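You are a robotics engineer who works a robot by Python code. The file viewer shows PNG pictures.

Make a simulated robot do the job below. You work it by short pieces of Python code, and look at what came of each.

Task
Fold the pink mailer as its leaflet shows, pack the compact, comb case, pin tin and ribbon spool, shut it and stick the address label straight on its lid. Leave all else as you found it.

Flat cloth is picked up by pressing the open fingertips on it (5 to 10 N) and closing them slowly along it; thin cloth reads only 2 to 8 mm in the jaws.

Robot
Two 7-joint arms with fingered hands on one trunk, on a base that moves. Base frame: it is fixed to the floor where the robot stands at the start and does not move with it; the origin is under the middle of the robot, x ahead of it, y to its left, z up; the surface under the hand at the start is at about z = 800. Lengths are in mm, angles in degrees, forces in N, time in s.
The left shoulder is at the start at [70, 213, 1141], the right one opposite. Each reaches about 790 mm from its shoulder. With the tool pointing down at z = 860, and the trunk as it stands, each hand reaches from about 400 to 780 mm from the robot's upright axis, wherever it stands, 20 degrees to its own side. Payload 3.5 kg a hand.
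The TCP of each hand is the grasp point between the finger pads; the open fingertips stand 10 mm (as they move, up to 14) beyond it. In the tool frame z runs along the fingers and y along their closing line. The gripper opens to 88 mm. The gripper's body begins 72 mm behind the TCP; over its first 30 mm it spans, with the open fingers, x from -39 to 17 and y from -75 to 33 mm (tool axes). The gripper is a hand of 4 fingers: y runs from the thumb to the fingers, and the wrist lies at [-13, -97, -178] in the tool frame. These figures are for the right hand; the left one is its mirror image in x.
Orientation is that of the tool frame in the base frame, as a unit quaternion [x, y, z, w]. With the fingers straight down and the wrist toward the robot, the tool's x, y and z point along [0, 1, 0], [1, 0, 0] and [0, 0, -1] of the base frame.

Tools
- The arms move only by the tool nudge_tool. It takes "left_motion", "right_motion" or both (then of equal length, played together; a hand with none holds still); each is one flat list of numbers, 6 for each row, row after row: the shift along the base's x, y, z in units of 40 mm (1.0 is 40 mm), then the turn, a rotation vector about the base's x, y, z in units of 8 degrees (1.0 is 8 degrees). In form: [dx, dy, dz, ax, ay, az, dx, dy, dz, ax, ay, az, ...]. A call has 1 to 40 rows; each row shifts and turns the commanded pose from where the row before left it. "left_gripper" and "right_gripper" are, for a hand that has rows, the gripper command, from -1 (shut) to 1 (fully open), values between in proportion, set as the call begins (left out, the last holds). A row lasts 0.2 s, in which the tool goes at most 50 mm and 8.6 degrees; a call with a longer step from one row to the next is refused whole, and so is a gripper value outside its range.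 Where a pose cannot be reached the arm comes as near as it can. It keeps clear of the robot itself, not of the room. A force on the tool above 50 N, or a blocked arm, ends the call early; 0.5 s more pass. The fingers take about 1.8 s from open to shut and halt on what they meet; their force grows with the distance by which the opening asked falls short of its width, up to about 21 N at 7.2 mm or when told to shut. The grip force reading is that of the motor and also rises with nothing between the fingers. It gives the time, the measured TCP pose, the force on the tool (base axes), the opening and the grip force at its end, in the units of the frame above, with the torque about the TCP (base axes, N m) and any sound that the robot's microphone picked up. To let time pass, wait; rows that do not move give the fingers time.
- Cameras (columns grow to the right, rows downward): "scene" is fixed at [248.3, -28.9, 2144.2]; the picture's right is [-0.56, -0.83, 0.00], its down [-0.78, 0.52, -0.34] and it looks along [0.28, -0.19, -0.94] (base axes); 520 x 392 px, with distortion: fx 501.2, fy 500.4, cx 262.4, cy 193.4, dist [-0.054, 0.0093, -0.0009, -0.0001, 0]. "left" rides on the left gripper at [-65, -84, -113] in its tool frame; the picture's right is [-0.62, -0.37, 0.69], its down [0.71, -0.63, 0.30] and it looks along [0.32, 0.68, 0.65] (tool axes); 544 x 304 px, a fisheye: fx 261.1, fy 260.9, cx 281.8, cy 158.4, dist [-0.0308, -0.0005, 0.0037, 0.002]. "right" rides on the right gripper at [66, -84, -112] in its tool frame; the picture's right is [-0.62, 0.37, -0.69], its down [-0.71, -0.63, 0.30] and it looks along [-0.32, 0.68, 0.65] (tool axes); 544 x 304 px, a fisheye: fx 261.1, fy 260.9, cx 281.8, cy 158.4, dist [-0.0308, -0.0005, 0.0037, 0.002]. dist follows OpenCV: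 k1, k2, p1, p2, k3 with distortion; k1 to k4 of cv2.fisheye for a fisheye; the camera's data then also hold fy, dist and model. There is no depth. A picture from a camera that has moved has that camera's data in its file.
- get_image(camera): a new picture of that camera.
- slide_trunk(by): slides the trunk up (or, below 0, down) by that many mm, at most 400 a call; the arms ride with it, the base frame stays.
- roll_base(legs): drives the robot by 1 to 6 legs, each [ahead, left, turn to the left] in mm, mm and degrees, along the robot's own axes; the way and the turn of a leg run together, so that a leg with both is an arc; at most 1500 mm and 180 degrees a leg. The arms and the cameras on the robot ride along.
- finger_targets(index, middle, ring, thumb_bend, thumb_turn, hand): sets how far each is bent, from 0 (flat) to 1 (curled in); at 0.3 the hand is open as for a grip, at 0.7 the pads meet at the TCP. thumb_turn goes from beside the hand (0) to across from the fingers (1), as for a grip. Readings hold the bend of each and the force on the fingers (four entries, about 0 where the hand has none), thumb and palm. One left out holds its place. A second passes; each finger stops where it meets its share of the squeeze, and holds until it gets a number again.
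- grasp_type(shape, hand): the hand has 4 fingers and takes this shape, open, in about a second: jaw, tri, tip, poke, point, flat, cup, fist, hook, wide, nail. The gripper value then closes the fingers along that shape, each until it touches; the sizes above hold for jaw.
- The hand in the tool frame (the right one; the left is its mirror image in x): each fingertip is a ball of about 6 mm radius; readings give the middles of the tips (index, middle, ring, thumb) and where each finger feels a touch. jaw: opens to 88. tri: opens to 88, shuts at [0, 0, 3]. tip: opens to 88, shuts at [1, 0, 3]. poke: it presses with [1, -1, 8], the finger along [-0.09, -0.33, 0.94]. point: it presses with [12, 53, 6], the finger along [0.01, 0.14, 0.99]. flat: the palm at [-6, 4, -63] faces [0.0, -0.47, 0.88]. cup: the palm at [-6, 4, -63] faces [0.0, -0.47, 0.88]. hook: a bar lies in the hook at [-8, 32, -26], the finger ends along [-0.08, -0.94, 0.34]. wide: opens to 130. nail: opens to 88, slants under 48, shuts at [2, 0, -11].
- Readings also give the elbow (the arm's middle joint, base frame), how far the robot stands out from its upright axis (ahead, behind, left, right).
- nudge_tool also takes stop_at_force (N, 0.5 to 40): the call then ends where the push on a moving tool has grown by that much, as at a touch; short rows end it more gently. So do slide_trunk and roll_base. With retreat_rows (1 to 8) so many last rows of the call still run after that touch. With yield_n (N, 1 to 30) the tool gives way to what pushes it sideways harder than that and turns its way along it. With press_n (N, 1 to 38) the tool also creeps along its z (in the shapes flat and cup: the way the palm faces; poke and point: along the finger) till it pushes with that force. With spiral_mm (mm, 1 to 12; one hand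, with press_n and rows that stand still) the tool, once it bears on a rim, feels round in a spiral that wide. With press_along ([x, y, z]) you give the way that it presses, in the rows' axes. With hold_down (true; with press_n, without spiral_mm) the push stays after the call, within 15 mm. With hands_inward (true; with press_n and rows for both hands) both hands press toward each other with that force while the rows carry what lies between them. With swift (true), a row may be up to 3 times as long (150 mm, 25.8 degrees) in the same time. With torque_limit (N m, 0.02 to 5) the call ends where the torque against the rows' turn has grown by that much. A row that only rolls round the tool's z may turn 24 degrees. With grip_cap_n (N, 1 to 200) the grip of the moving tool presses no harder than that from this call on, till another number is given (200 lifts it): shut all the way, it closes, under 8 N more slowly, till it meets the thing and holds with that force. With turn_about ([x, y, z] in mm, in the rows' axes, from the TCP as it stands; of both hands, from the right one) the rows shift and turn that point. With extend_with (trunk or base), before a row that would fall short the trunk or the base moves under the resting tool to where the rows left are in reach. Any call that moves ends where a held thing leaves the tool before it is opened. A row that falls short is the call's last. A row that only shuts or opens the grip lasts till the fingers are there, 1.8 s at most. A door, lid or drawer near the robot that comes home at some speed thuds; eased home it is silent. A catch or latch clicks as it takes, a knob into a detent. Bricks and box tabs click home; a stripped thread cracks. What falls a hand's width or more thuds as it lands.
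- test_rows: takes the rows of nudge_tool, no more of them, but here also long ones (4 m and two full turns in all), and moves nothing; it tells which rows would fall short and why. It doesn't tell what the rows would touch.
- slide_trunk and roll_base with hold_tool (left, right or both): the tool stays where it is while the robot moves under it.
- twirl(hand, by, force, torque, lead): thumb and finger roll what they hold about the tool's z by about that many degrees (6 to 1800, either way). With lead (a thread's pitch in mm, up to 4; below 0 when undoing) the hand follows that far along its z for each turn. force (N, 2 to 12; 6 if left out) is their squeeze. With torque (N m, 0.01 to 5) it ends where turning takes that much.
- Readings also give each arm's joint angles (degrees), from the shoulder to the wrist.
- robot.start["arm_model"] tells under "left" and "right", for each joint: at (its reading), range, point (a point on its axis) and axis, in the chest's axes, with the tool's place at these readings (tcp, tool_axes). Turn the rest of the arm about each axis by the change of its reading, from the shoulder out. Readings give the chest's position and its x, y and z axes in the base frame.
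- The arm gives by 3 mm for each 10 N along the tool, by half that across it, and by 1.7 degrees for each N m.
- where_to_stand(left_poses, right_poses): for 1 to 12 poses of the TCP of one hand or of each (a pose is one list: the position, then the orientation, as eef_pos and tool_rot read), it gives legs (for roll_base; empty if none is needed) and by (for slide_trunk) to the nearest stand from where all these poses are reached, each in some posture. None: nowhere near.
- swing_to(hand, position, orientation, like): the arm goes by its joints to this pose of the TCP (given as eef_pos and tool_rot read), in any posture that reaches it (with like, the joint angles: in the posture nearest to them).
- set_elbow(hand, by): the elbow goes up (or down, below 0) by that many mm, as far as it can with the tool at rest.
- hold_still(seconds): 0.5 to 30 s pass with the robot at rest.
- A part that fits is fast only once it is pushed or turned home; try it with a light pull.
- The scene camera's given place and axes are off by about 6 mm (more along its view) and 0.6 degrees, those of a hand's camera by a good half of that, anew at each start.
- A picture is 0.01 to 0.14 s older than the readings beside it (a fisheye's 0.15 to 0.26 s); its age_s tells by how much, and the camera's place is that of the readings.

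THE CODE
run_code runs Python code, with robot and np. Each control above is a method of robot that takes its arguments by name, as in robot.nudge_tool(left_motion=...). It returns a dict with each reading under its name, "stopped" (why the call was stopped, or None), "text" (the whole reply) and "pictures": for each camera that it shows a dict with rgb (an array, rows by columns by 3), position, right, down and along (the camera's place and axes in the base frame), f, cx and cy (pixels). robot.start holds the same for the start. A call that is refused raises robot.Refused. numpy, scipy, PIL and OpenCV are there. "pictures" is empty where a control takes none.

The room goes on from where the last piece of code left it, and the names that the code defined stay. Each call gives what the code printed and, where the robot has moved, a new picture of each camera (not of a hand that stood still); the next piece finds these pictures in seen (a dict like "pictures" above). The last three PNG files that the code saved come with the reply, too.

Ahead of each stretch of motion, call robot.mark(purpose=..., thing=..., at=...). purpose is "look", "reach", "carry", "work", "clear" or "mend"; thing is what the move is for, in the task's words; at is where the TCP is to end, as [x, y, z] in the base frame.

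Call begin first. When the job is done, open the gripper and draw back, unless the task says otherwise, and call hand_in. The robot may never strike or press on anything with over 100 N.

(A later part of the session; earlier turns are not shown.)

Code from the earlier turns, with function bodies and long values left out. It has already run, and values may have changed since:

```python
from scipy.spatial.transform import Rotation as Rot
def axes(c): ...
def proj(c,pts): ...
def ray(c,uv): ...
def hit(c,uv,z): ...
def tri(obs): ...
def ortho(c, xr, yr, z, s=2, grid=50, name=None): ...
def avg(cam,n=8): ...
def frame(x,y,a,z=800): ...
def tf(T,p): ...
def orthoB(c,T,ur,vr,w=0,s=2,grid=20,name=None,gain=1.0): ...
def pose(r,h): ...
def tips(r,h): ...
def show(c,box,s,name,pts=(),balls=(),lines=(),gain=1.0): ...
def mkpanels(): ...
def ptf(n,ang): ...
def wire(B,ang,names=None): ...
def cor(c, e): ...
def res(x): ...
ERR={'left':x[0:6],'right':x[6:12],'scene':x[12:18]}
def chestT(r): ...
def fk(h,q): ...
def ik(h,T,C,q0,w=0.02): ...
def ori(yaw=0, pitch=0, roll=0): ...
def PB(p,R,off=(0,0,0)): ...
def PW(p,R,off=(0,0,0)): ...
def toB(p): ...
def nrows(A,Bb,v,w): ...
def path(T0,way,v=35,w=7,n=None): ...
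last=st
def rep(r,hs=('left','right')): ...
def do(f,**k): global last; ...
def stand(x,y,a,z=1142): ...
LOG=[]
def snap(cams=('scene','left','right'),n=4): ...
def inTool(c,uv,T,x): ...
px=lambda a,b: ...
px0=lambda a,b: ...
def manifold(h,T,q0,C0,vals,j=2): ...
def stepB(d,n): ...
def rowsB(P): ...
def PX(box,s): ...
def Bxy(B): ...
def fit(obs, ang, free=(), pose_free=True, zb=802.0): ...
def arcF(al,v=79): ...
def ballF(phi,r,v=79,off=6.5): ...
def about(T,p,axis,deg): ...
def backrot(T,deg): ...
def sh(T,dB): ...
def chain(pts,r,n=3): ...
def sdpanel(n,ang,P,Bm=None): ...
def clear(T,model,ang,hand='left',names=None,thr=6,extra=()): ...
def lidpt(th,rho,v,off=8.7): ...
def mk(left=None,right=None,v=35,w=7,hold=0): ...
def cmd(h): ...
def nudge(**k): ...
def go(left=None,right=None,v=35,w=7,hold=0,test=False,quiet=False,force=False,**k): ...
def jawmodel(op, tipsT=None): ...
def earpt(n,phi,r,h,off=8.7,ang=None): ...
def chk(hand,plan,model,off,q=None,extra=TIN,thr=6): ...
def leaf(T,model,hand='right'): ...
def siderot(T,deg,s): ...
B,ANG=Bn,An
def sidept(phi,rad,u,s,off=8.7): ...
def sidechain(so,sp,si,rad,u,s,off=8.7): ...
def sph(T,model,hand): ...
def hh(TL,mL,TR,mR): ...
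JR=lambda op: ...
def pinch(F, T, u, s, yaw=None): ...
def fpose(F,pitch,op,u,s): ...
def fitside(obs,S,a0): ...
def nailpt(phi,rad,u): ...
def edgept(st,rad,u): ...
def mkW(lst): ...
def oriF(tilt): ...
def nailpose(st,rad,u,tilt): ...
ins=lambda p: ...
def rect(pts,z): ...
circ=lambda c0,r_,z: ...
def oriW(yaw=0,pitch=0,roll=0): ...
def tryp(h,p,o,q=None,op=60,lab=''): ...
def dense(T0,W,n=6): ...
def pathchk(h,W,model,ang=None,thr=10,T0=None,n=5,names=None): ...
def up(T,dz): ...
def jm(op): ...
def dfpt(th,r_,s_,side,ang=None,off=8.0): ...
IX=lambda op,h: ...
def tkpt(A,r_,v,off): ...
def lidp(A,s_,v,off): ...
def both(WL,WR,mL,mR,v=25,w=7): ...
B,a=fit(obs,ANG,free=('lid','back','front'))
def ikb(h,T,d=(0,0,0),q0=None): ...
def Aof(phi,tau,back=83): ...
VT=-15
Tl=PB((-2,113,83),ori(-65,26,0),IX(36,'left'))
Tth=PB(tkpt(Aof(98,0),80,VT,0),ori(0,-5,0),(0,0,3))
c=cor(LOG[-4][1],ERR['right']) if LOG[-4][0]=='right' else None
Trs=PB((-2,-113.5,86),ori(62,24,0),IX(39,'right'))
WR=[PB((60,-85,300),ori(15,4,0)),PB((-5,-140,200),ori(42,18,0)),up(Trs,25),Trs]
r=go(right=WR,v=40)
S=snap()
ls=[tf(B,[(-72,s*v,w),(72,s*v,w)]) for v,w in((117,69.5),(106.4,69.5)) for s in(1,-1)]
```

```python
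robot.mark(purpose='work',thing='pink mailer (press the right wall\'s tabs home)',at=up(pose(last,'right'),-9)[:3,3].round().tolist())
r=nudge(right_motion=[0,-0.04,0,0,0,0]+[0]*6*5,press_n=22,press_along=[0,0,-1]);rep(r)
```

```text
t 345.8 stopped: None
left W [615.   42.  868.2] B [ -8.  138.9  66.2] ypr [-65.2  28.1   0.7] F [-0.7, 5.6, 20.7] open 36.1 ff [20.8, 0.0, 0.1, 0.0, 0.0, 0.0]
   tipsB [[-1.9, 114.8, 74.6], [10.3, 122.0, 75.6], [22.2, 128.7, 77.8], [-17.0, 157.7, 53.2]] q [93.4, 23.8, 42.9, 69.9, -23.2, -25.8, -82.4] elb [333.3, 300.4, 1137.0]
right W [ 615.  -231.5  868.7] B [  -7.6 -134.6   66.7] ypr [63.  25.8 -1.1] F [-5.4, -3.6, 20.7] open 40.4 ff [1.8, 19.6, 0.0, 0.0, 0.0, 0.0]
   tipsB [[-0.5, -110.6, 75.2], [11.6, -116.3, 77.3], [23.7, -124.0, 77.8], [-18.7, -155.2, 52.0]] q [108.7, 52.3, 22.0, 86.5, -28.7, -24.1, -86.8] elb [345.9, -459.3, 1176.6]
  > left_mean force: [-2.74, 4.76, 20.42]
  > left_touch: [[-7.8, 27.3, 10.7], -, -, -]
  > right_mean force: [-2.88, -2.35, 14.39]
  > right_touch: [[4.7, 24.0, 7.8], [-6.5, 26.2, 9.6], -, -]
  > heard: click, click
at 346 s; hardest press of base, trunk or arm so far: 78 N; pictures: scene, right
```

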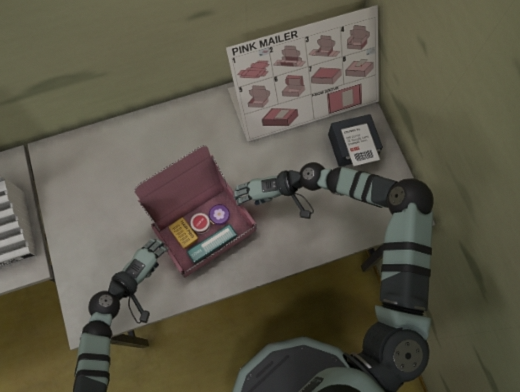

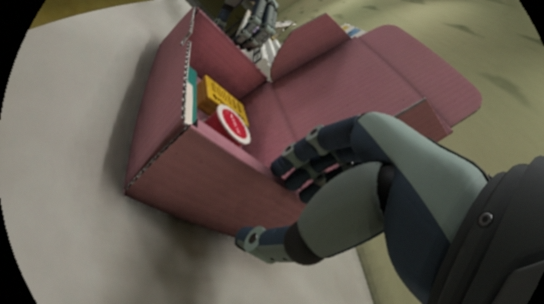

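```python
S=snap()
nm=['base','front','back','lid','tuck','dfL','dfR','soL','soR']
show(S['left'],(0,0,544,304),2,'l.png',lines=wire(B,ANG,nm))
show(S['right'],(0,0,544,304),2,'r.png',lines=wire(B,ANG,nm))
show(S['scene'],(120,135,280,295),6,'s.png',lines=wire(B,ANG,nm))
```

```text
at 346 s; hardest press of base, trunk or arm so far: 78 N; pictures: l.png, r.png, s.png
```

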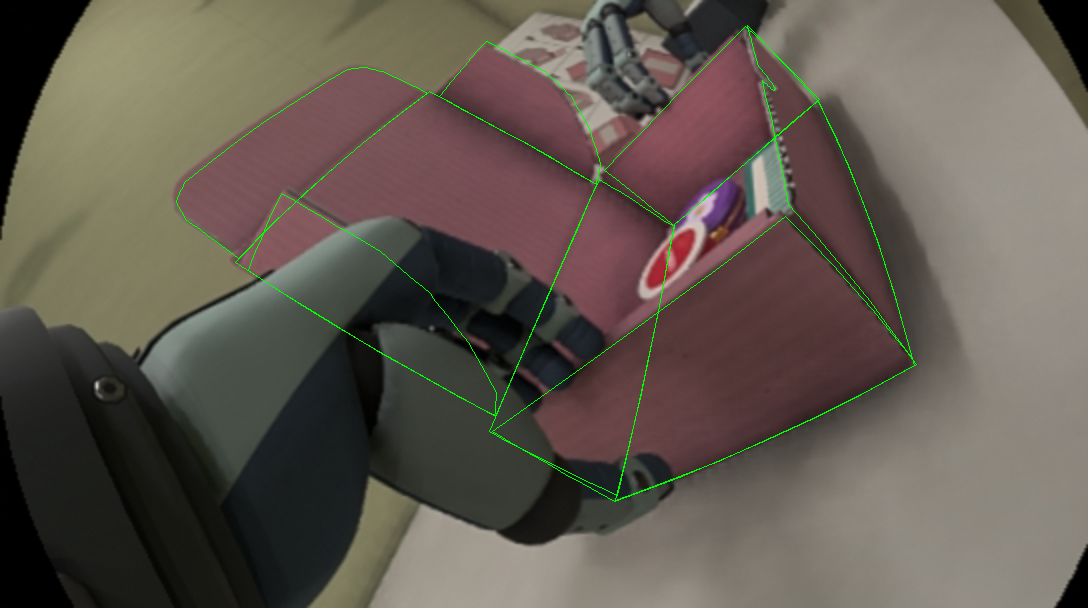

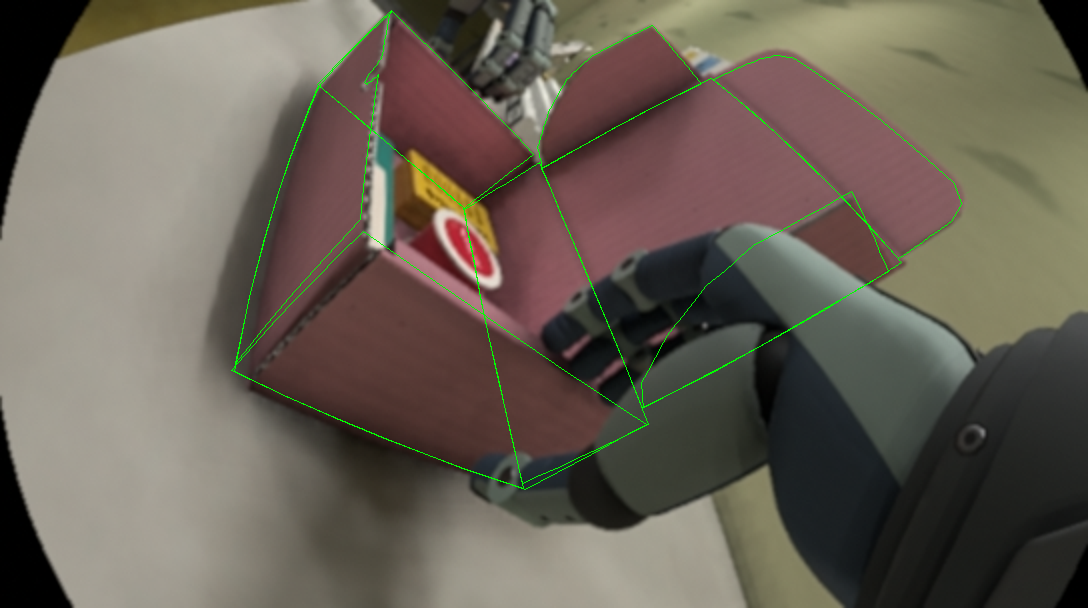

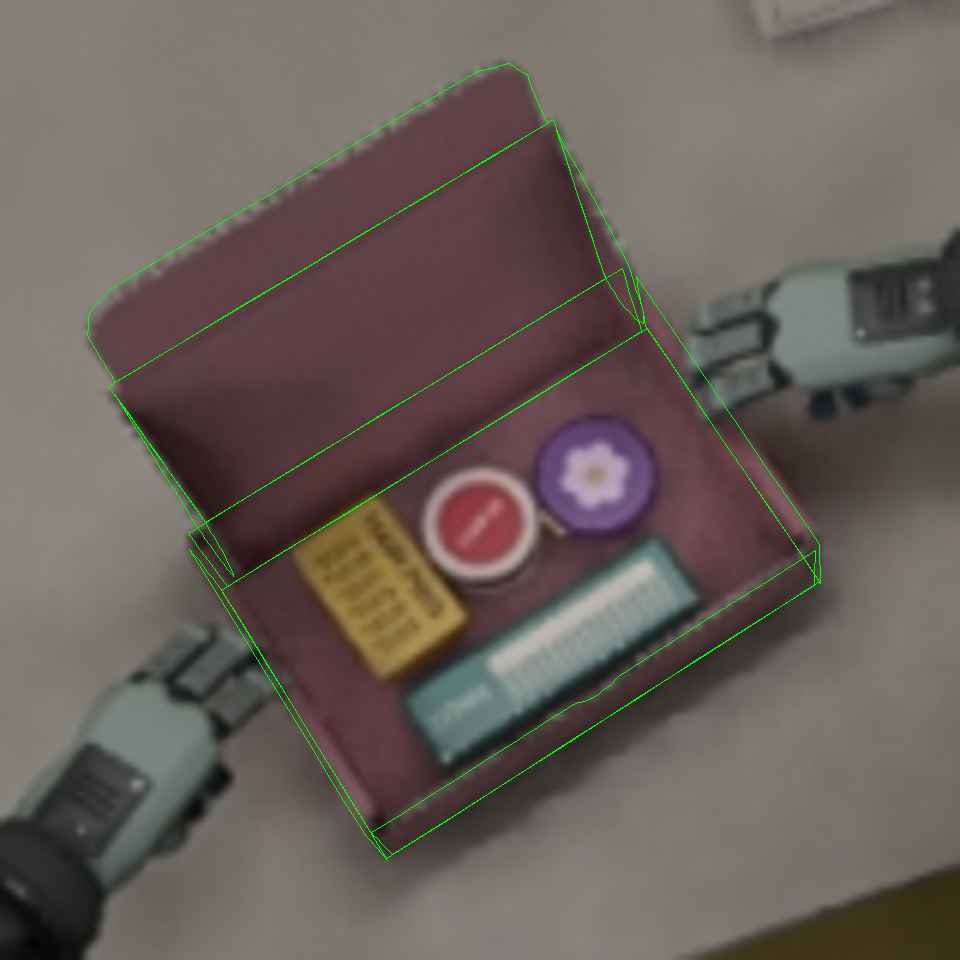

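```python
seq=[(98,0,-6),(97,10,13),(98,30,29),(100,50,41),(102,75,52),(103,100,60)]
WT=[PB(tkpt(Aof(p,t),45,VT,0),ori(0,pi,0),(0,0,3)) for p,t,pi in seq]
WR=[up(Trs,15),PB((-5,-140,200),ori(42,18,0)),PB((70,-75,300),ori(12,2,0)),PB(tkpt(Aof(98,0),80,VT-5,0),ori(1,-5,0),(0,0,3)),WT[0]]
pathchk('right',WR,jm(39),thr=8,T0=up(pose(last,'right'),6))
robot.mark(purpose='reach',thing='tuck flap of the pink mailer',at=WT[0][:3,3].round().tolist())
r=go(right=WR,v=38)
if r['stopped']: print('stopped')
```

```text
right 0.0 [ 615. -232.  879.] [111.  52.  21.  87. -27. -25. -86.] 0.0 elb [ 341. -458. 1184.] ['index/spR:7o', 'middle/spR:7o']
right 0.8 [ 614. -234.  895.] [116.  53.  20.  89. -24. -25. -85.] 0.0 elb [ 336. -460. 1199.] []
right 1.8 [ 618. -237. 1002.] [145.  51.  14. 106.   0.  -8. -68.] 0.0 elb [ 287. -463. 1283.] []
right 2.8 [ 693. -172. 1102.] [141.  17.  27.  77.  30. -24. -26.] 0.0 elb [ 333. -302. 1349.] []
right 3.8 [ 738. -117. 1095.] [124.  -3.  19.  39.  35. -48. -17.] 0.0 elb [ 379. -196. 1282.] []
right 4.8 [ 733. -112. 1060.] [123.  -2.  22.  45.  36. -42. -15.] 0.0 elb [ 382. -199. 1278.] []
t 348.8 stopped: None
right W [ 734.7 -110.4 1051.4] B [111.9 -13.3 249.4] ypr [-0.4 -6.1  0.1] F [0.7, -0.3, 0.5] open 39.6 ff [0.1, 0.1, 0.0, 0.0, 0.1, 0.0]
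   tipsB [[137.4, -8.9, 243.7], [136.4, -23.6, 243.7], [137.7, -36.6, 245.9], [84.3, -12.5, 249.3]] q [123.3, -1.8, 24.4, 47.3, 37.9, -39.0, -16.0] elb [388.4, -202.5, 1282.8]
  > left_touch: [[-7.2, 26.0, 8.7], -, -, -]
at 349 s; hardest press of base, trunk or arm so far: 78 N; pictures: scene, right
```

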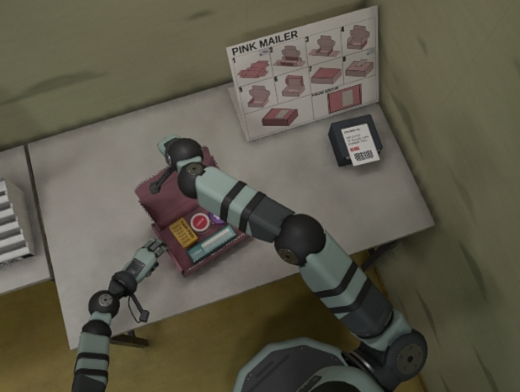

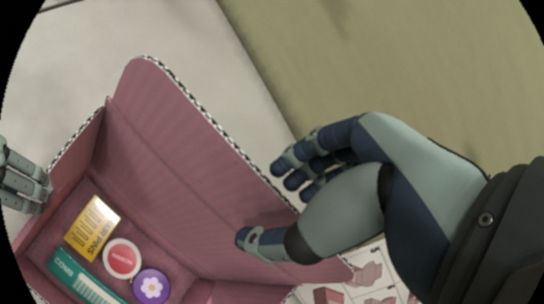

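```python
robot.mark(purpose='work',thing='tuck flap (pinch and fold it in)',at=WT[-1][:3,3].round().tolist())
r=go(right=WT[0],v=20,hold=6,right_gripper=-1,grip_cap_n=16)
S=snap(('left','right'))
nm=['back','lid','tuck']
show(S['left'],(0,0,544,304),2,'l.png',lines=wire(B,ANG,nm))
show(S['right'],(0,0,544,304),2,'r.png',lines=wire(B,ANG,nm))
```

```text
t 351.2 stopped: None
right W [ 731.6 -111.8 1061.5] B [108.8 -14.7 259.5] ypr [ 0.5 -5.9 -0.1] F [-0.6, 1.8, -0.6] open 0.0 ff [8.0, 3.4, 3.9, 0.0, 15.6, 0.0]
   tipsB [[112.3, -9.5, 255.5], [113.2, -24.5, 257.1], [113.2, -37.6, 258.2], [103.0, -14.4, 258.1]] q [124.8, -1.3, 24.4, 48.3, 37.8, -39.6, -16.7] elb [386.0, -203.9, 1286.9]
  > left_mean force: [-3.15, 2.55, 21.41]
  > left_touch: [[-9.4, 25.9, 10.4], -, -, -]
  > right_mean force: [-0.11, 0.28, 0.11]
  > right_touch: [[4.3, 1.3, 3.0], [-9.5, 1.6, 1.7], [-22.7, 1.0, -0.3], [-0.7, -1.7, 3.2]]
at 351 s; hardest press of base, trunk or arm so far: 78 N; pictures: scene, right, l.png, r.png
```

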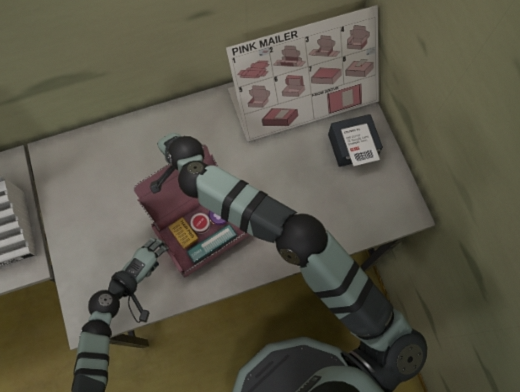

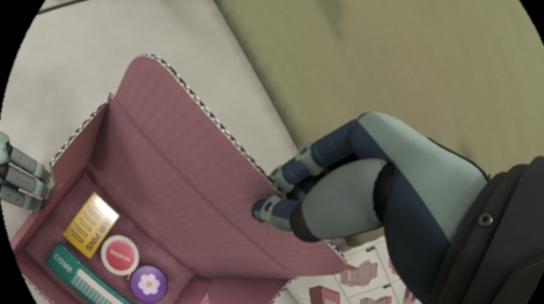

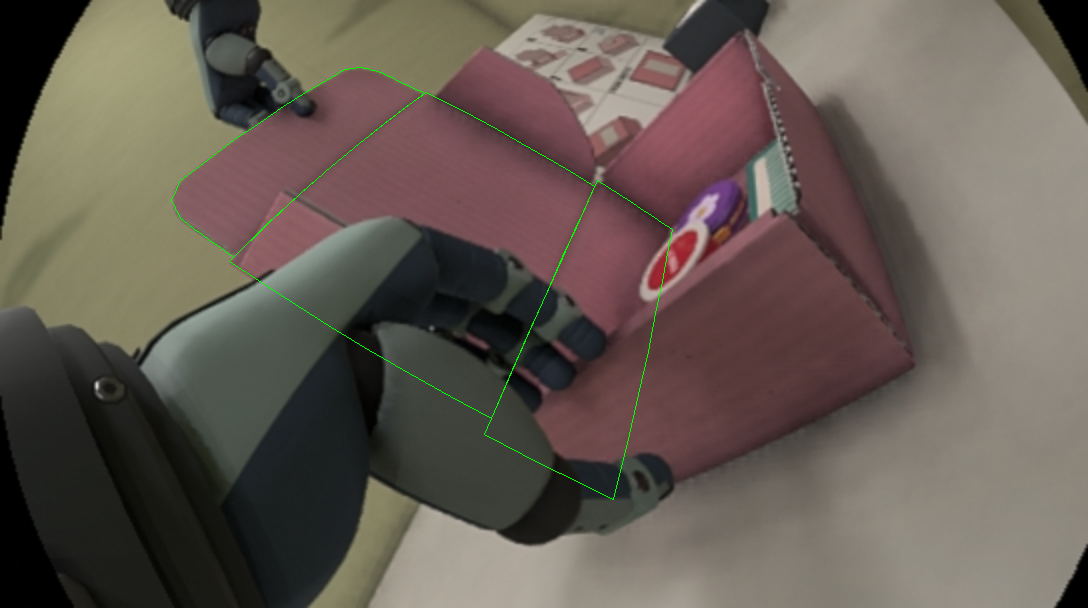

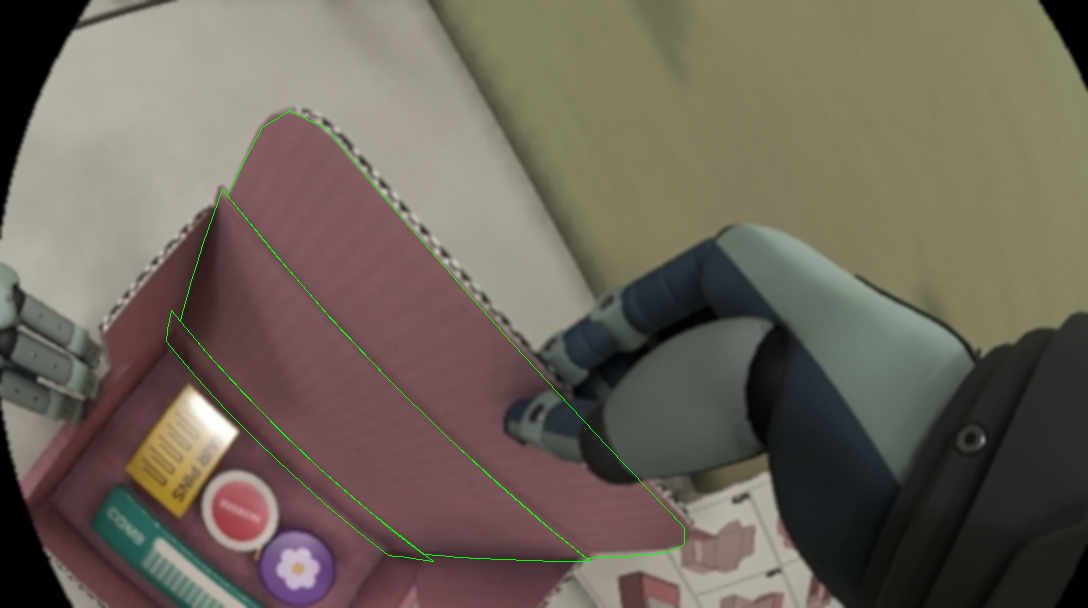

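```python
r=go(right=WT[1:3],v=12,w=6)
print(r['right_moment'])
S=snap(('left','right'))
A=Aof(98,30)
show(S['left'],(0,0,544,304),2,'l.png',lines=wire(B,A,nm))
show(S['right'],(0,0,544,304),2,'r.png',lines=wire(B,A,nm))
```

```text
t 352.9 stopped: None
right W [ 707.3 -110.8 1060.9] B [ 84.5 -13.8 258.9] ypr [ 0.1 29.2  0.1] F [-1.0, 3.4, 7.3] open 0.0 ff [11.8, 4.2, 5.7, 0.0, 21.1, 0.0]
   tipsB [[89.3, -12.9, 259.3], [91.5, -23.5, 258.1], [91.7, -37.1, 261.0], [81.1, -15.2, 254.6]] q [138.4, 6.2, 27.8, 97.1, 34.7, 24.1, 3.4] elb [347.0, -249.7, 1344.9]
  > left_touch: [[-7.9, 27.4, 9.5], -, -, -]
  > right_touch: [[0.4, 1.5, 1.8], [-8.3, 2.5, 1.0], [-22.9, 3.4, 0.0], [-1.0, -2.1, 4.0]]
[-0.07, 0.15, 0.13]
at 353 s; hardest press of base, trunk or arm so far: 78 N; pictures: scene, right, l.png, r.png
```

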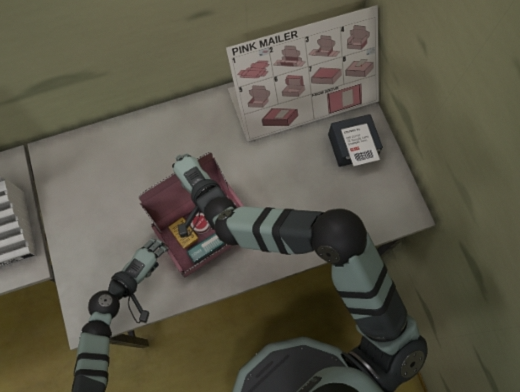

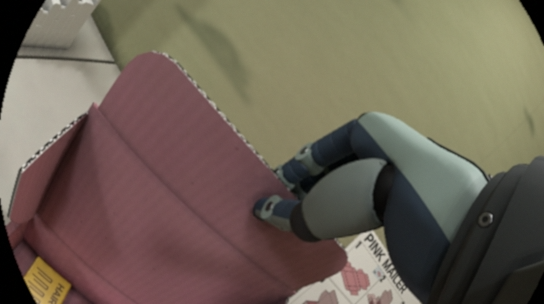

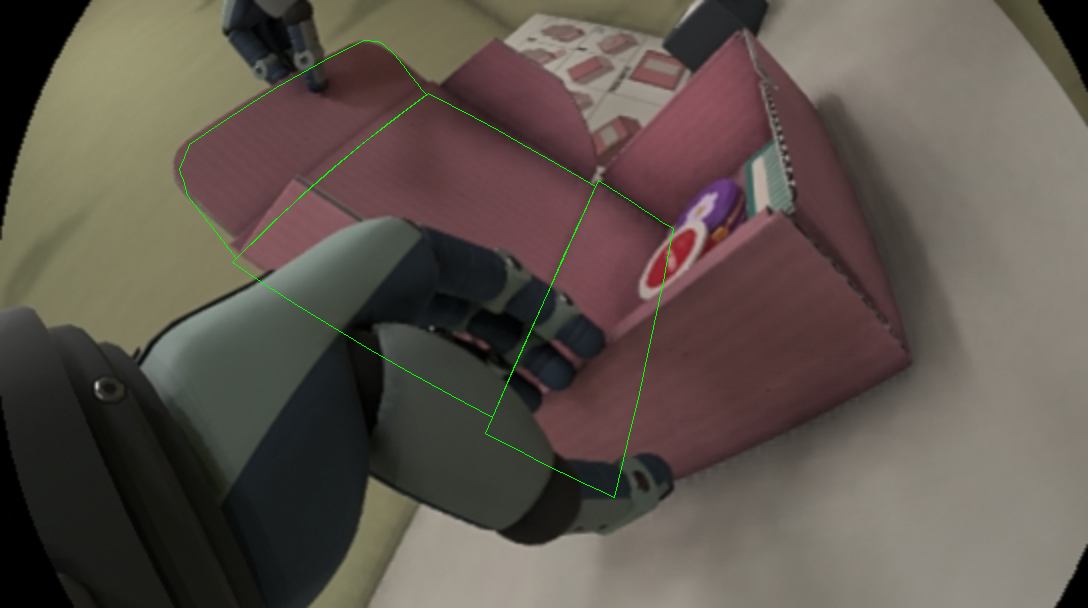

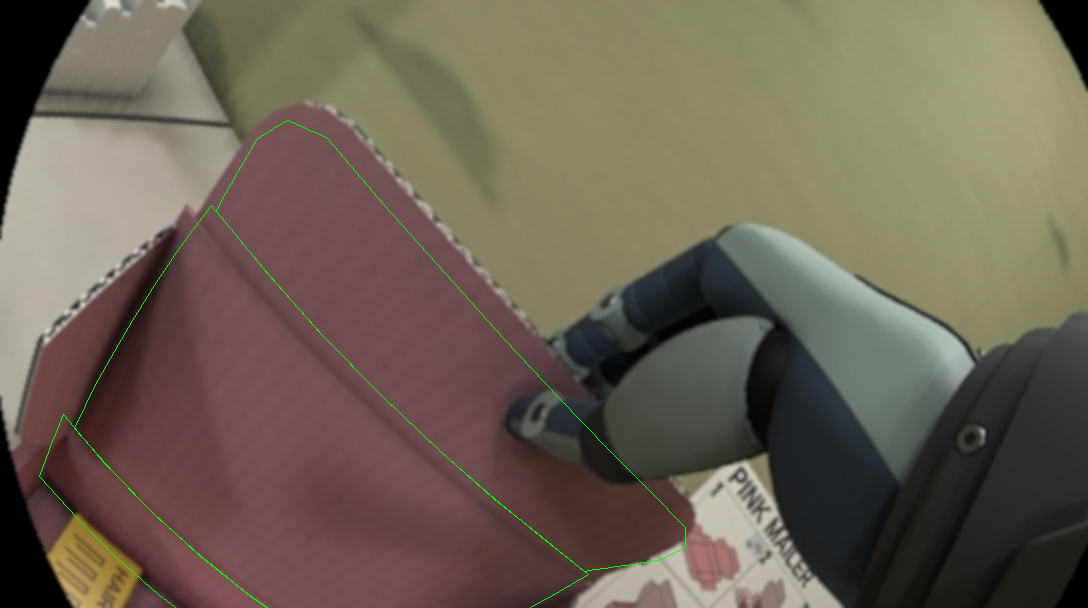

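```python
r=go(right=WT[3:5],v=10,w=6)
print(r['right_moment'])
S=snap(('left','right'))
A=Aof(102,75)
show(S['left'],(0,0,544,304),2,'l.png',lines=wire(B,A,nm))
show(S['right'],(0,0,544,304),2,'r.png',lines=wire(B,A,nm))
```

```text
t 354.1 stopped: None
right W [ 692.  -114.1 1038.6] B [ 69.2 -17.1 236.6] ypr [-0.  52.4  0.1] F [-0.4, 1.3, 8.1] open 0.0 ff [14.6, 4.7, 2.9, 0.0, 16.2, 0.0]
   tipsB [[75.8, -7.2, 237.5], [74.6, -26.2, 240.0], [73.3, -41.0, 240.3], [69.1, -14.4, 231.8]] q [126.9, 0.8, 28.8, 104.8, 57.9, 61.6, 29.6] elb [384.2, -217.5, 1298.4]
  > left_touch: [[-8.1, 24.5, 8.3], -, -, -]
  > right_touch: [[9.9, 2.0, 4.6], [-8.4, 1.7, 3.5], [-23.8, 2.9, 1.5], [2.6, -0.7, 2.2]]
[-0.02, -0.07, -0.01]
at 354 s; hardest press of base, trunk or arm so far: 78 N; pictures: scene, right, l.png, r.png
```

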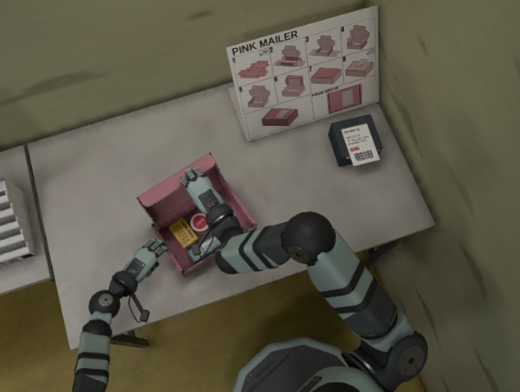

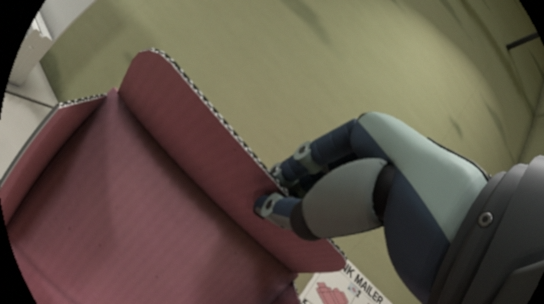

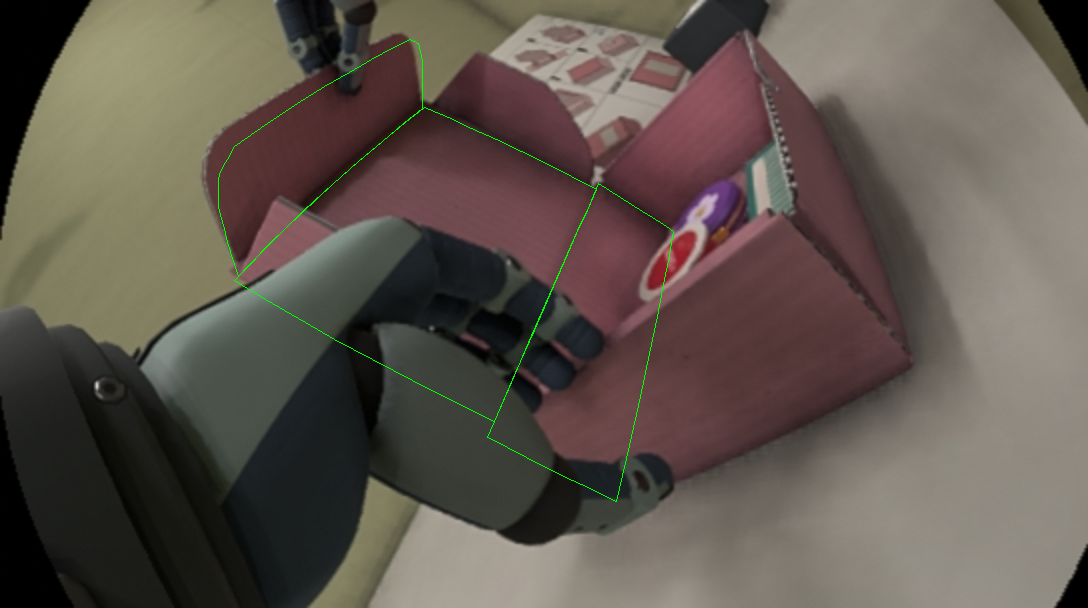

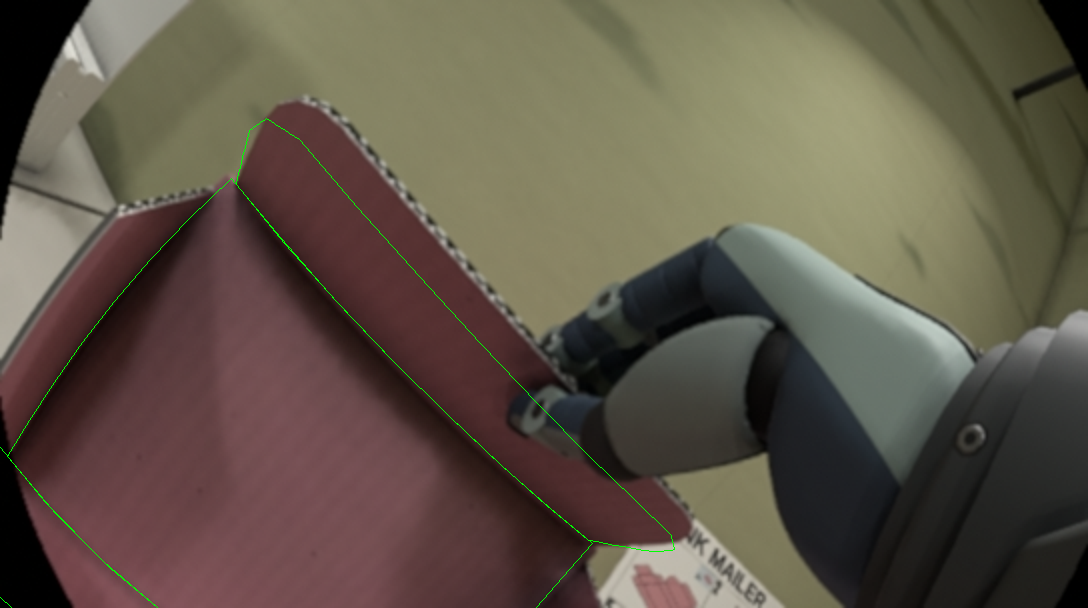

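```python
Te=PB(tkpt(Aof(103,104),44,VT,0),ori(0,60,0),(0,0,3))
r=go(right=[PB(tkpt(Aof(102.5,90),44.5,VT,0),ori(0,56,0),(0,0,3)),Te],v=8,w=6)
print(r['right_moment'])
S=snap(('left','right'))
A=Aof(102,95)
show(S['left'],(0,0,544,304),2,'l.png',lines=wire(B,A,nm))
show(S['right'],(0,0,544,304),2,'r.png',lines=wire(B,A,nm))
```

```text
t 355.1 stopped: None
right W [ 690.4 -112.9 1016.6] B [ 67.6 -15.9 214.6] ypr [-0.3 60.6 -0.2] F [-1.0, 1.0, 8.4] open 0.0 ff [15.4, 7.3, 2.4, 0.0, 16.8, 0.0]
   tipsB [[74.5, -9.1, 218.2], [73.5, -24.9, 219.6], [70.2, -38.1, 220.9], [67.3, -14.6, 209.2]] q [109.1, 6.9, 42.3, 96.6, 85.4, 81.3, 41.0] elb [419.3, -233.3, 1219.8]
  > left_touch: [[-7.2, 24.7, 10.5], -, -, -]
  > right_touch: [[6.3, 3.6, 5.2], [-10.8, 3.5, 7.0], [-23.3, 1.9, 2.2], [0.2, -2.7, -3.9]]
[-0.09, -0.21, 0.02]
at 355 s; hardest press of base, trunk or arm so far: 78 N; pictures: scene, right, l.png, r.png
```

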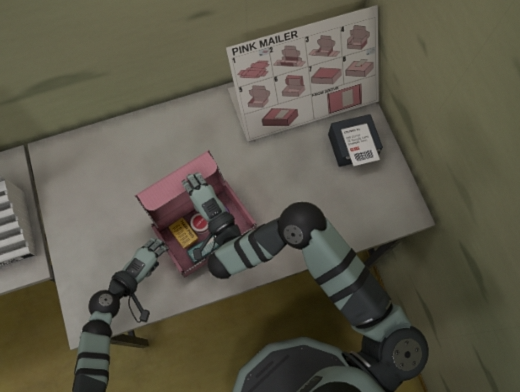

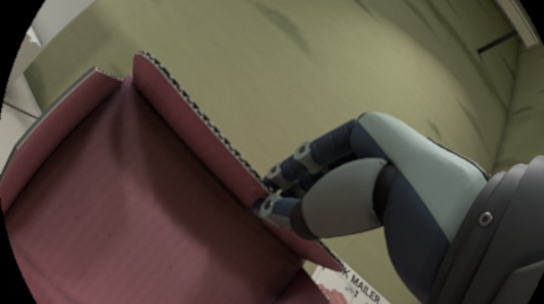

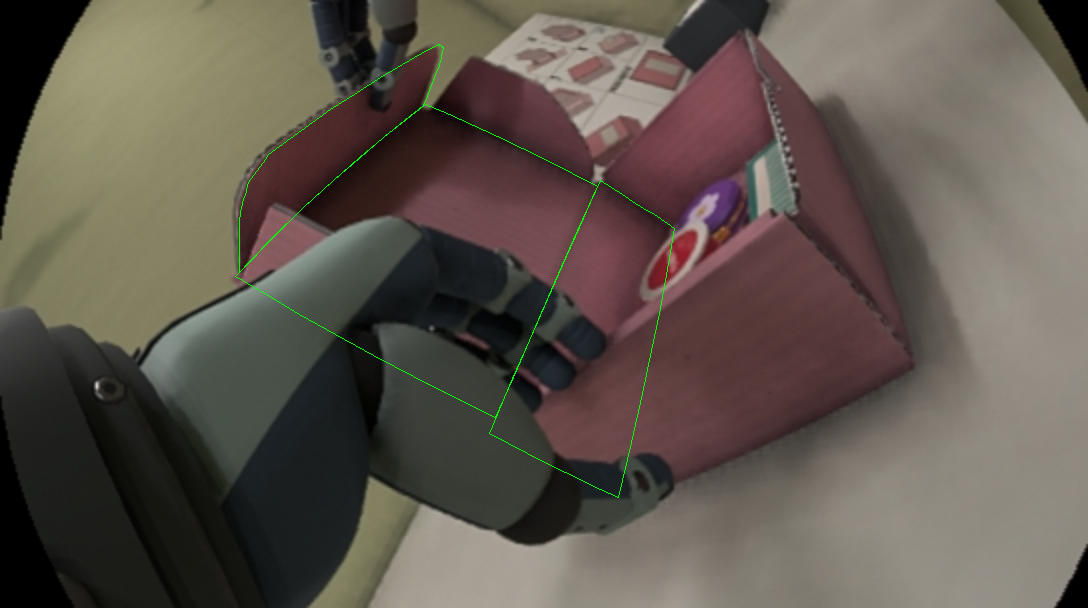

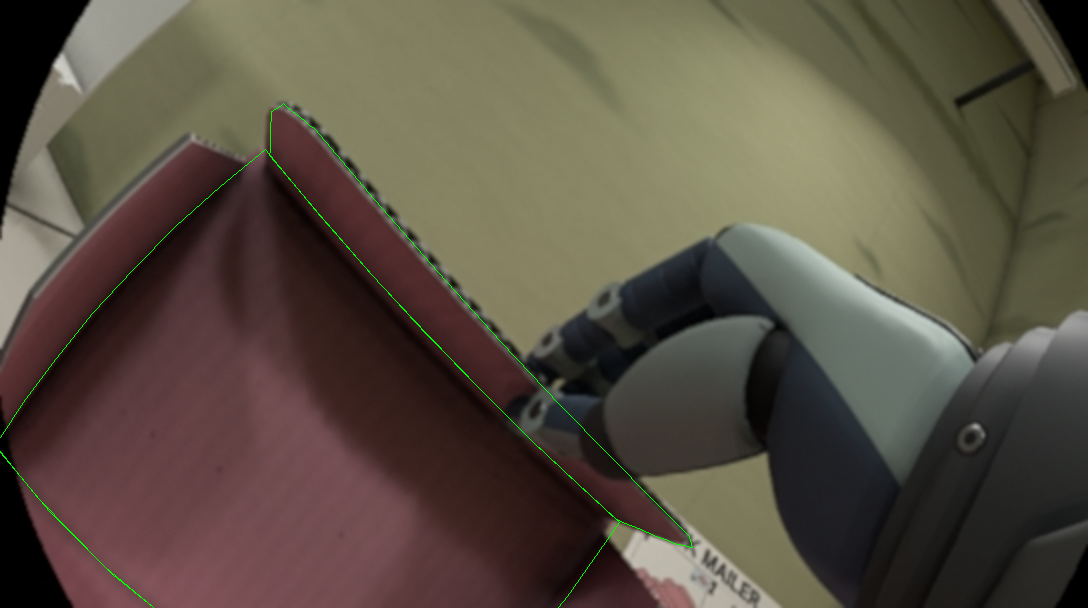

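```python
def rowsT(h,a):
    T=cmd(h);out=[]
    for row in np.array(a[h+'_motion']).reshape(-1,6):
        T=T.copy();T[:3,3]+=40*row[:3];T[:3,:3]=Rot.from_rotvec(np.radians(8*row[3:])).as_matrix()@T[:3,:3];out.append(T)
    return out
def LP(phi,s,pitch,yaw=4,op=88,back=88,off=8,v=-10): return PB(lidp(Aof(phi,62,back),s,v,off),ori(yaw,pitch,0),(-2,op/2+6,2))
WO=[PB((68,-14,226),ori(0,53,0)),PB((70,-13,229),ori(1,43,0)),PB((71,-12,222),ori(2,31,0)),PB((70,-11,206),ori(3,20,0)),LP(99,137,13,back=83,off=13)]
a,hs,n=mk(None,WO,9,4.5,0);print(n)
q=np.array(last['right_joint angles']);CH=chestT(last)
for i,T in enumerate(rowsT('right',a)):
    op=min(88,49*0.2*(i+1)+5);q,e,pp=ik('right',T,CH,q)
    print(i,round(op),toB(T[:3,3]).round(),q.round(),round(e,1),clear(T,jm(op),Aof(99,62),'right',thr=4))
print()
TL=pose(last,'left')
for phi,s,pi in [(99,137,13),(90,136,12),(80,134,11),(70,132,10),(60,130,10),(50,130,10),(40,130,12),(30,130,15)]:
    T=LP(phi,s,pi);q,e,pp=ik('right',T,CH,q);A=Aof(phi,62,88)
    print(phi,toB(T[:3,3]).round(),q.round(),round(e,1),clear(T,jm(88),A,'right',thr=5),'L',clear(TL,jm(36),A,'left',names=['lid','dfL','tuck'],thr=8),round(hh(TL,jm(36),T,jm(88))))
for phi in(20,10,0): print(phi,clear(TL,jm(36),Aof(phi,90,88),'left',names=['lid','dfL','tuck'],thr=8))
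```

```text
11
0 15 [ 68. -14. 219.] [118.   3.  34. 101.  68.  71.  33.] 0.0 ['index/tuck:-7o', 'middle/tuck:-7o', 'ring/tuck:-7o']
1 25 [ 68. -14. 226.] [123.   3.  31. 103.  58.  64.  27.] 0.0 ['index/tuck:-0o', 'middle/tuck:-0o', 'ring/tuck:-0o']
2 34 [ 69. -13. 228.] [128.   3.  29. 104.  49.  58.  21.] 0.0 []
3 44 [ 70. -13. 229.] [130.   4.  28. 105.  43.  51.  15.] 0.0 []
4 54 [ 70. -13. 227.] [132.   5.  27. 104.  39.  45.  11.] 0.0 []
5 64 [ 71. -12. 224.] [133.   6.  27. 103.  36.  39.   7.] 0.0 []
6 74 [ 71. -12. 221.] [134.   7.  27. 101.  34.  33.   4.] 0.0 []
7 83 [ 71. -12. 215.] [134.   8.  28.  99.  32.  27.   2.] 0.0 []
8 88 [ 70. -11. 208.] [133.   8.  28.  97.  31.  21.  -1.] 0.0 []
9 88 [ 70. -11. 201.] [133.   8.  28.  94.  31.  15.  -3.] 0.0 ['index/lid:4o', 'index/tuck:3o', 'middle/tuck:4o']
10 88 [ 69. -11. 192.] [132.   9.  28.  91.  30.  10.  -5.] 0.0 ['index/lid:-2o', 'index/tuck:-2o', 'middle/lid:-1o', 'middle/tuck:-1o', 'ring/lid:1o', 'ring/tuck:-0o', 'palm/tuck:2o']

99 [ 58. -11. 193.] [133.   9.  28.  94.  31.  11.  -4.] 0.0 ['index/lid:-6o', 'index/tuck:-6o', 'middle/lid:-5o', 'middle/tuck:-6o', 'ring/lid:-3o', 'ring/tuck:-4o', 'palm/tuck:2o'] L [] 144
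90 [ 36. -11. 196.] [136.   9.  29.  99.  32.  11.  -2.] 0.0 ['index/lid:-5o', 'index/tuck:-5o', 'middle/lid:-4o', 'middle/tuck:-4o', 'ring/lid:-2o', 'ring/tuck:-2o'] L [] 145
80 [ 13. -11. 195.] [138.  10.  30. 105.  34.  12.   1.] 0.0 ['index/lid:-3o', 'index/tuck:-3o', 'middle/lid:-3o', 'middle/tuck:-2o', 'ring/lid:-1o', 'ring/tuck:-0o'] L [] 148
70 [-10. -11. 189.] [140.  10.  31. 110.  35.  14.   4.] 0.0 ['index/lid:-2o', 'index/tuck:-1o', 'middle/lid:-1o', 'middle/tuck:0o', 'ring/lid:1o', 'ring/tuck:2o'] L [] 148
60 [-30. -11. 179.] [140.  10.  31. 114.  36.  17.   7.] 0.0 ['index/lid:-0o', 'index/tuck:2o', 'middle/lid:0o', 'middle/tuck:3o', 'ring/lid:2o', 'ring/tuck:4o'] L ['index/dfL:6o'] 138
50 [-50. -11. 168.] [140.   9.  32. 119.  38.  21.  11.] 0.0 ['index/lid:-0o', 'index/tuck:4o', 'middle/lid:0o', 'ring/lid:3o'] L ['index/dfL:3o'] 130
40 [-66. -11. 151.] [139.   7.  32. 123.  40.  27.  17.] 0.0 ['index/lid:-0o', 'middle/lid:0o', 'ring/lid:3o'] L ['index/dfL:3o'] 124
30 [-80. -11. 131.] [135.   3.  31. 127.  44.  36.  25.] 0.0 ['index/lid:-0o', 'middle/lid:0o', 'ring/lid:3o'] L ['index/dfL:3o'] 120
20 ['index/dfL:3o']
10 ['index/lid:7i', 'index/dfL:3o']
0 ['index/lid:6o', 'index/dfL:4o']
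at 355 s; hardest press of base, trunk or arm so far: 78 N; pictures: none, as the robot has not moved
```

```python
WO2=WO[:-1]+[LP(98,136,13,back=83,off=14),LP(88,134,12,back=87,off=12),LP(76,132,11,off=10.5)]
robot.mark(purpose='work',thing='lid of the pink mailer (shut it)',at=WO2[-1][:3,3].round().tolist())
r=go(right=WO2,v=11,w=4.5,right_gripper=1)
S=snap()
A=Aof(76,62,88);nm=['back','lid','tuck','dfL','dfR','front']
show(S['left'],(0,0,544,304),2,'l.png',lines=wire(B,A,nm))
show(S['right'],(0,0,544,304),2,'r.png',lines=wire(B,A,nm))
show(S['scene'],(120,135,280,295),6,'s.png',lines=wire(B,A,nm))
```

```text
t 359.7 stopped: None
right W [ 627.9 -109.9  991.8] B [  5.1 -13.  189.8] ypr [ 3.8 11.3 -0.1] F [1.8, -0.8, 1.1] open 82.5 ff [1.7, 0.0, 0.0, 0.1, 0.0, 0.0]
   tipsB [[54.2, -4.4, 197.0], [55.2, -19.3, 196.3], [55.2, -33.2, 199.5], [-43.0, -16.1, 179.1]] q [139.8, 8.2, 28.7, 107.9, 33.3, 14.0, 4.3] elb [345.9, -260.3, 1351.5]
  > left_touch: [[-7.9, 24.8, 9.8], -, -, -]
  > right_touch: [[6.3, 39.6, -9.6], -, -, -]
at 360 s; hardest press of base, trunk or arm so far: 78 N; pictures: scene, right, l.png, r.png, s.png
```

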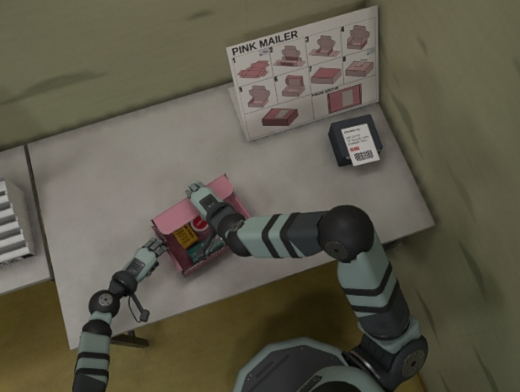

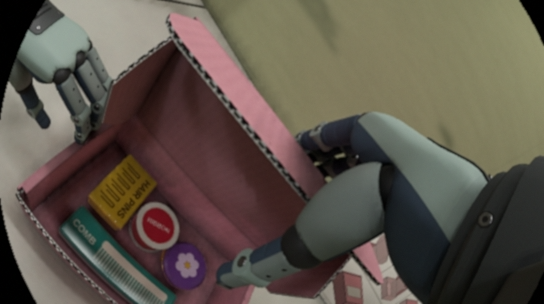

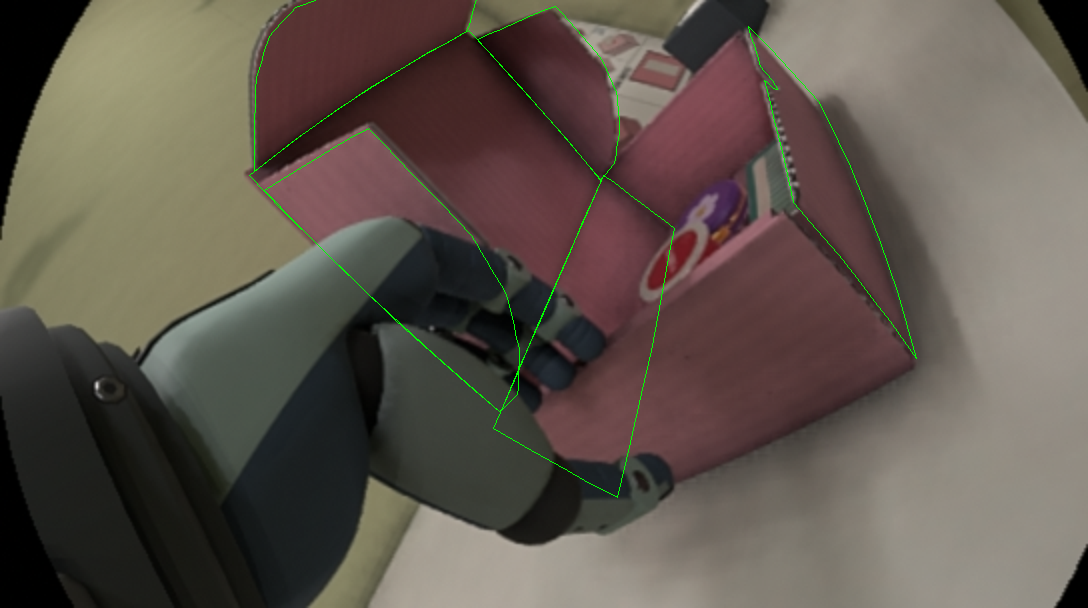

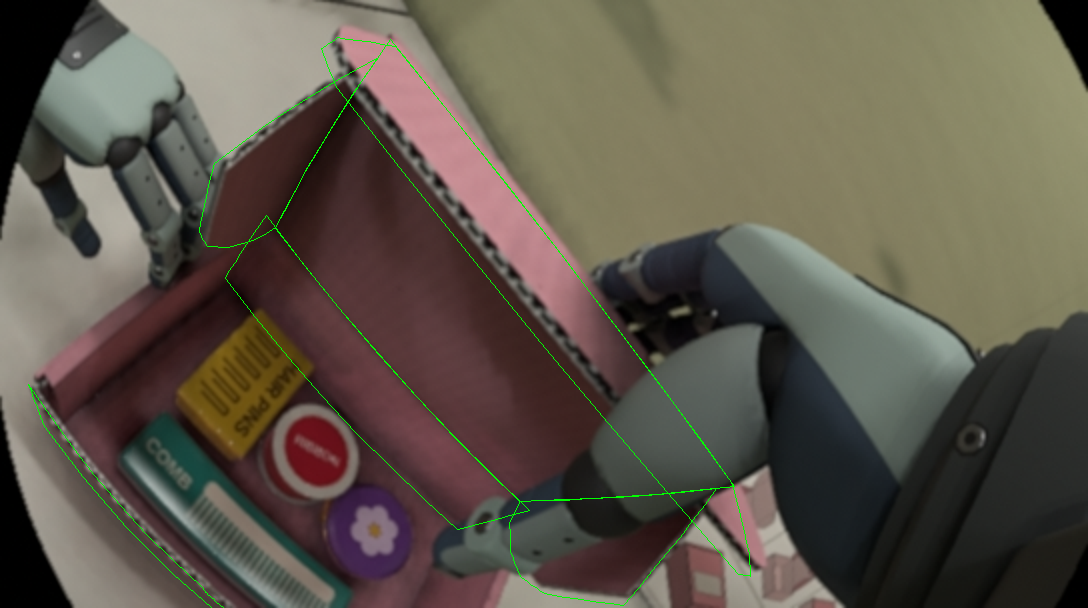

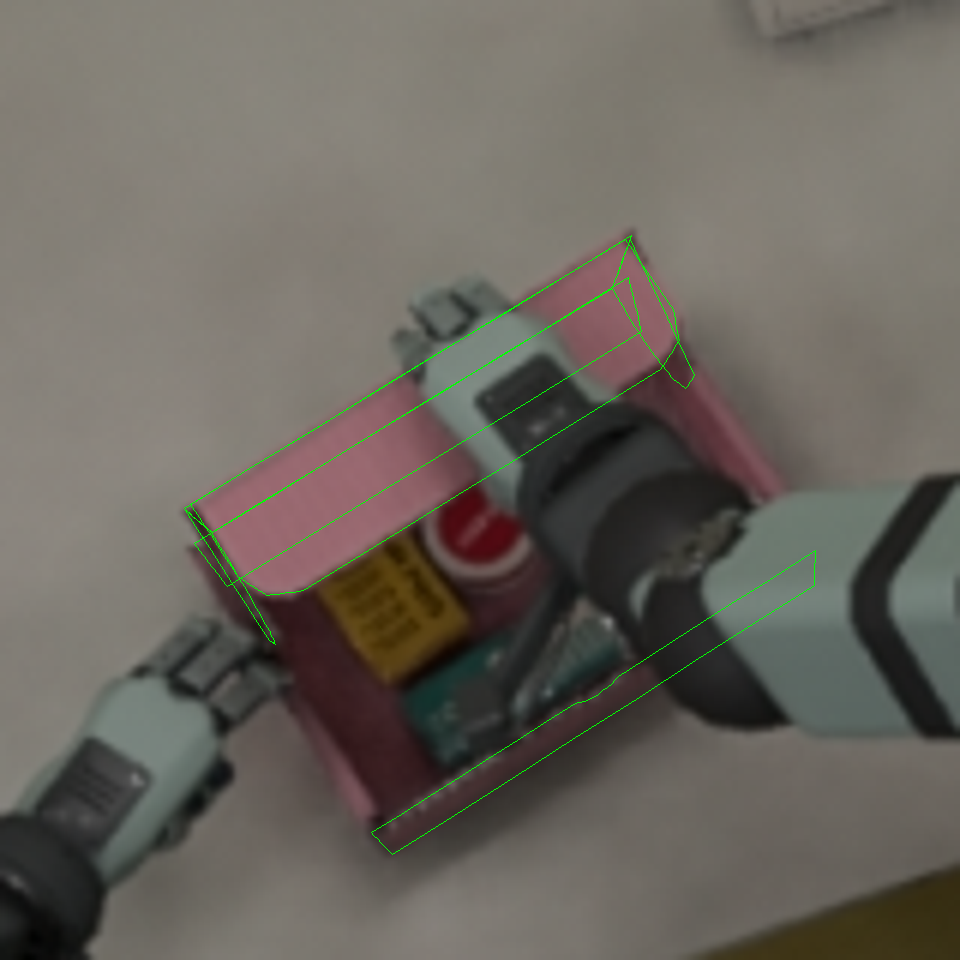

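```python
W=[LP(66,131,10,off=9),LP(56,130,10,off=8),LP(48,130,11,off=8)]
r=go(right=W,v=12,w=4.5)
S=snap()
A=Aof(48,60,89)
show(S['left'],(0,0,544,304),2,'l.png',lines=wire(B,A,nm))
show(S['right'],(0,0,544,304),2,'r.png',lines=wire(B,A,nm))
show(S['scene'],(120,135,280,295),6,'s.png')
```

```text
t 361.4 stopped: None
right W [ 570.4 -110.8  965.2] B [-52.4 -14.  163.2] ypr [ 4.  11.1  0.2] F [1.6, -0.2, 0.5] open 80.8 ff [1.5, 0.6, 0.1, 0.0, 0.1, 0.0]
   tipsB [[-3.3, -5.2, 170.3], [-1.0, -19.0, 170.9], [-2.2, -34.0, 172.6], [-100.5, -17.3, 152.6]] q [141.6, 7.3, 30.7, 121.5, 37.3, 22.7, 13.8] elb [335.5, -257.0, 1356.5]
  > left_touch: [[-8.5, 24.7, 10.4], -, -, -]
  > right_touch: [[5.1, 45.8, 4.8], [-8.8, 46.0, 6.1], -, -]
at 363 s; hardest press of base, trunk or arm so far: 78 N; pictures: scene, right, l.png, r.png, s.png
```

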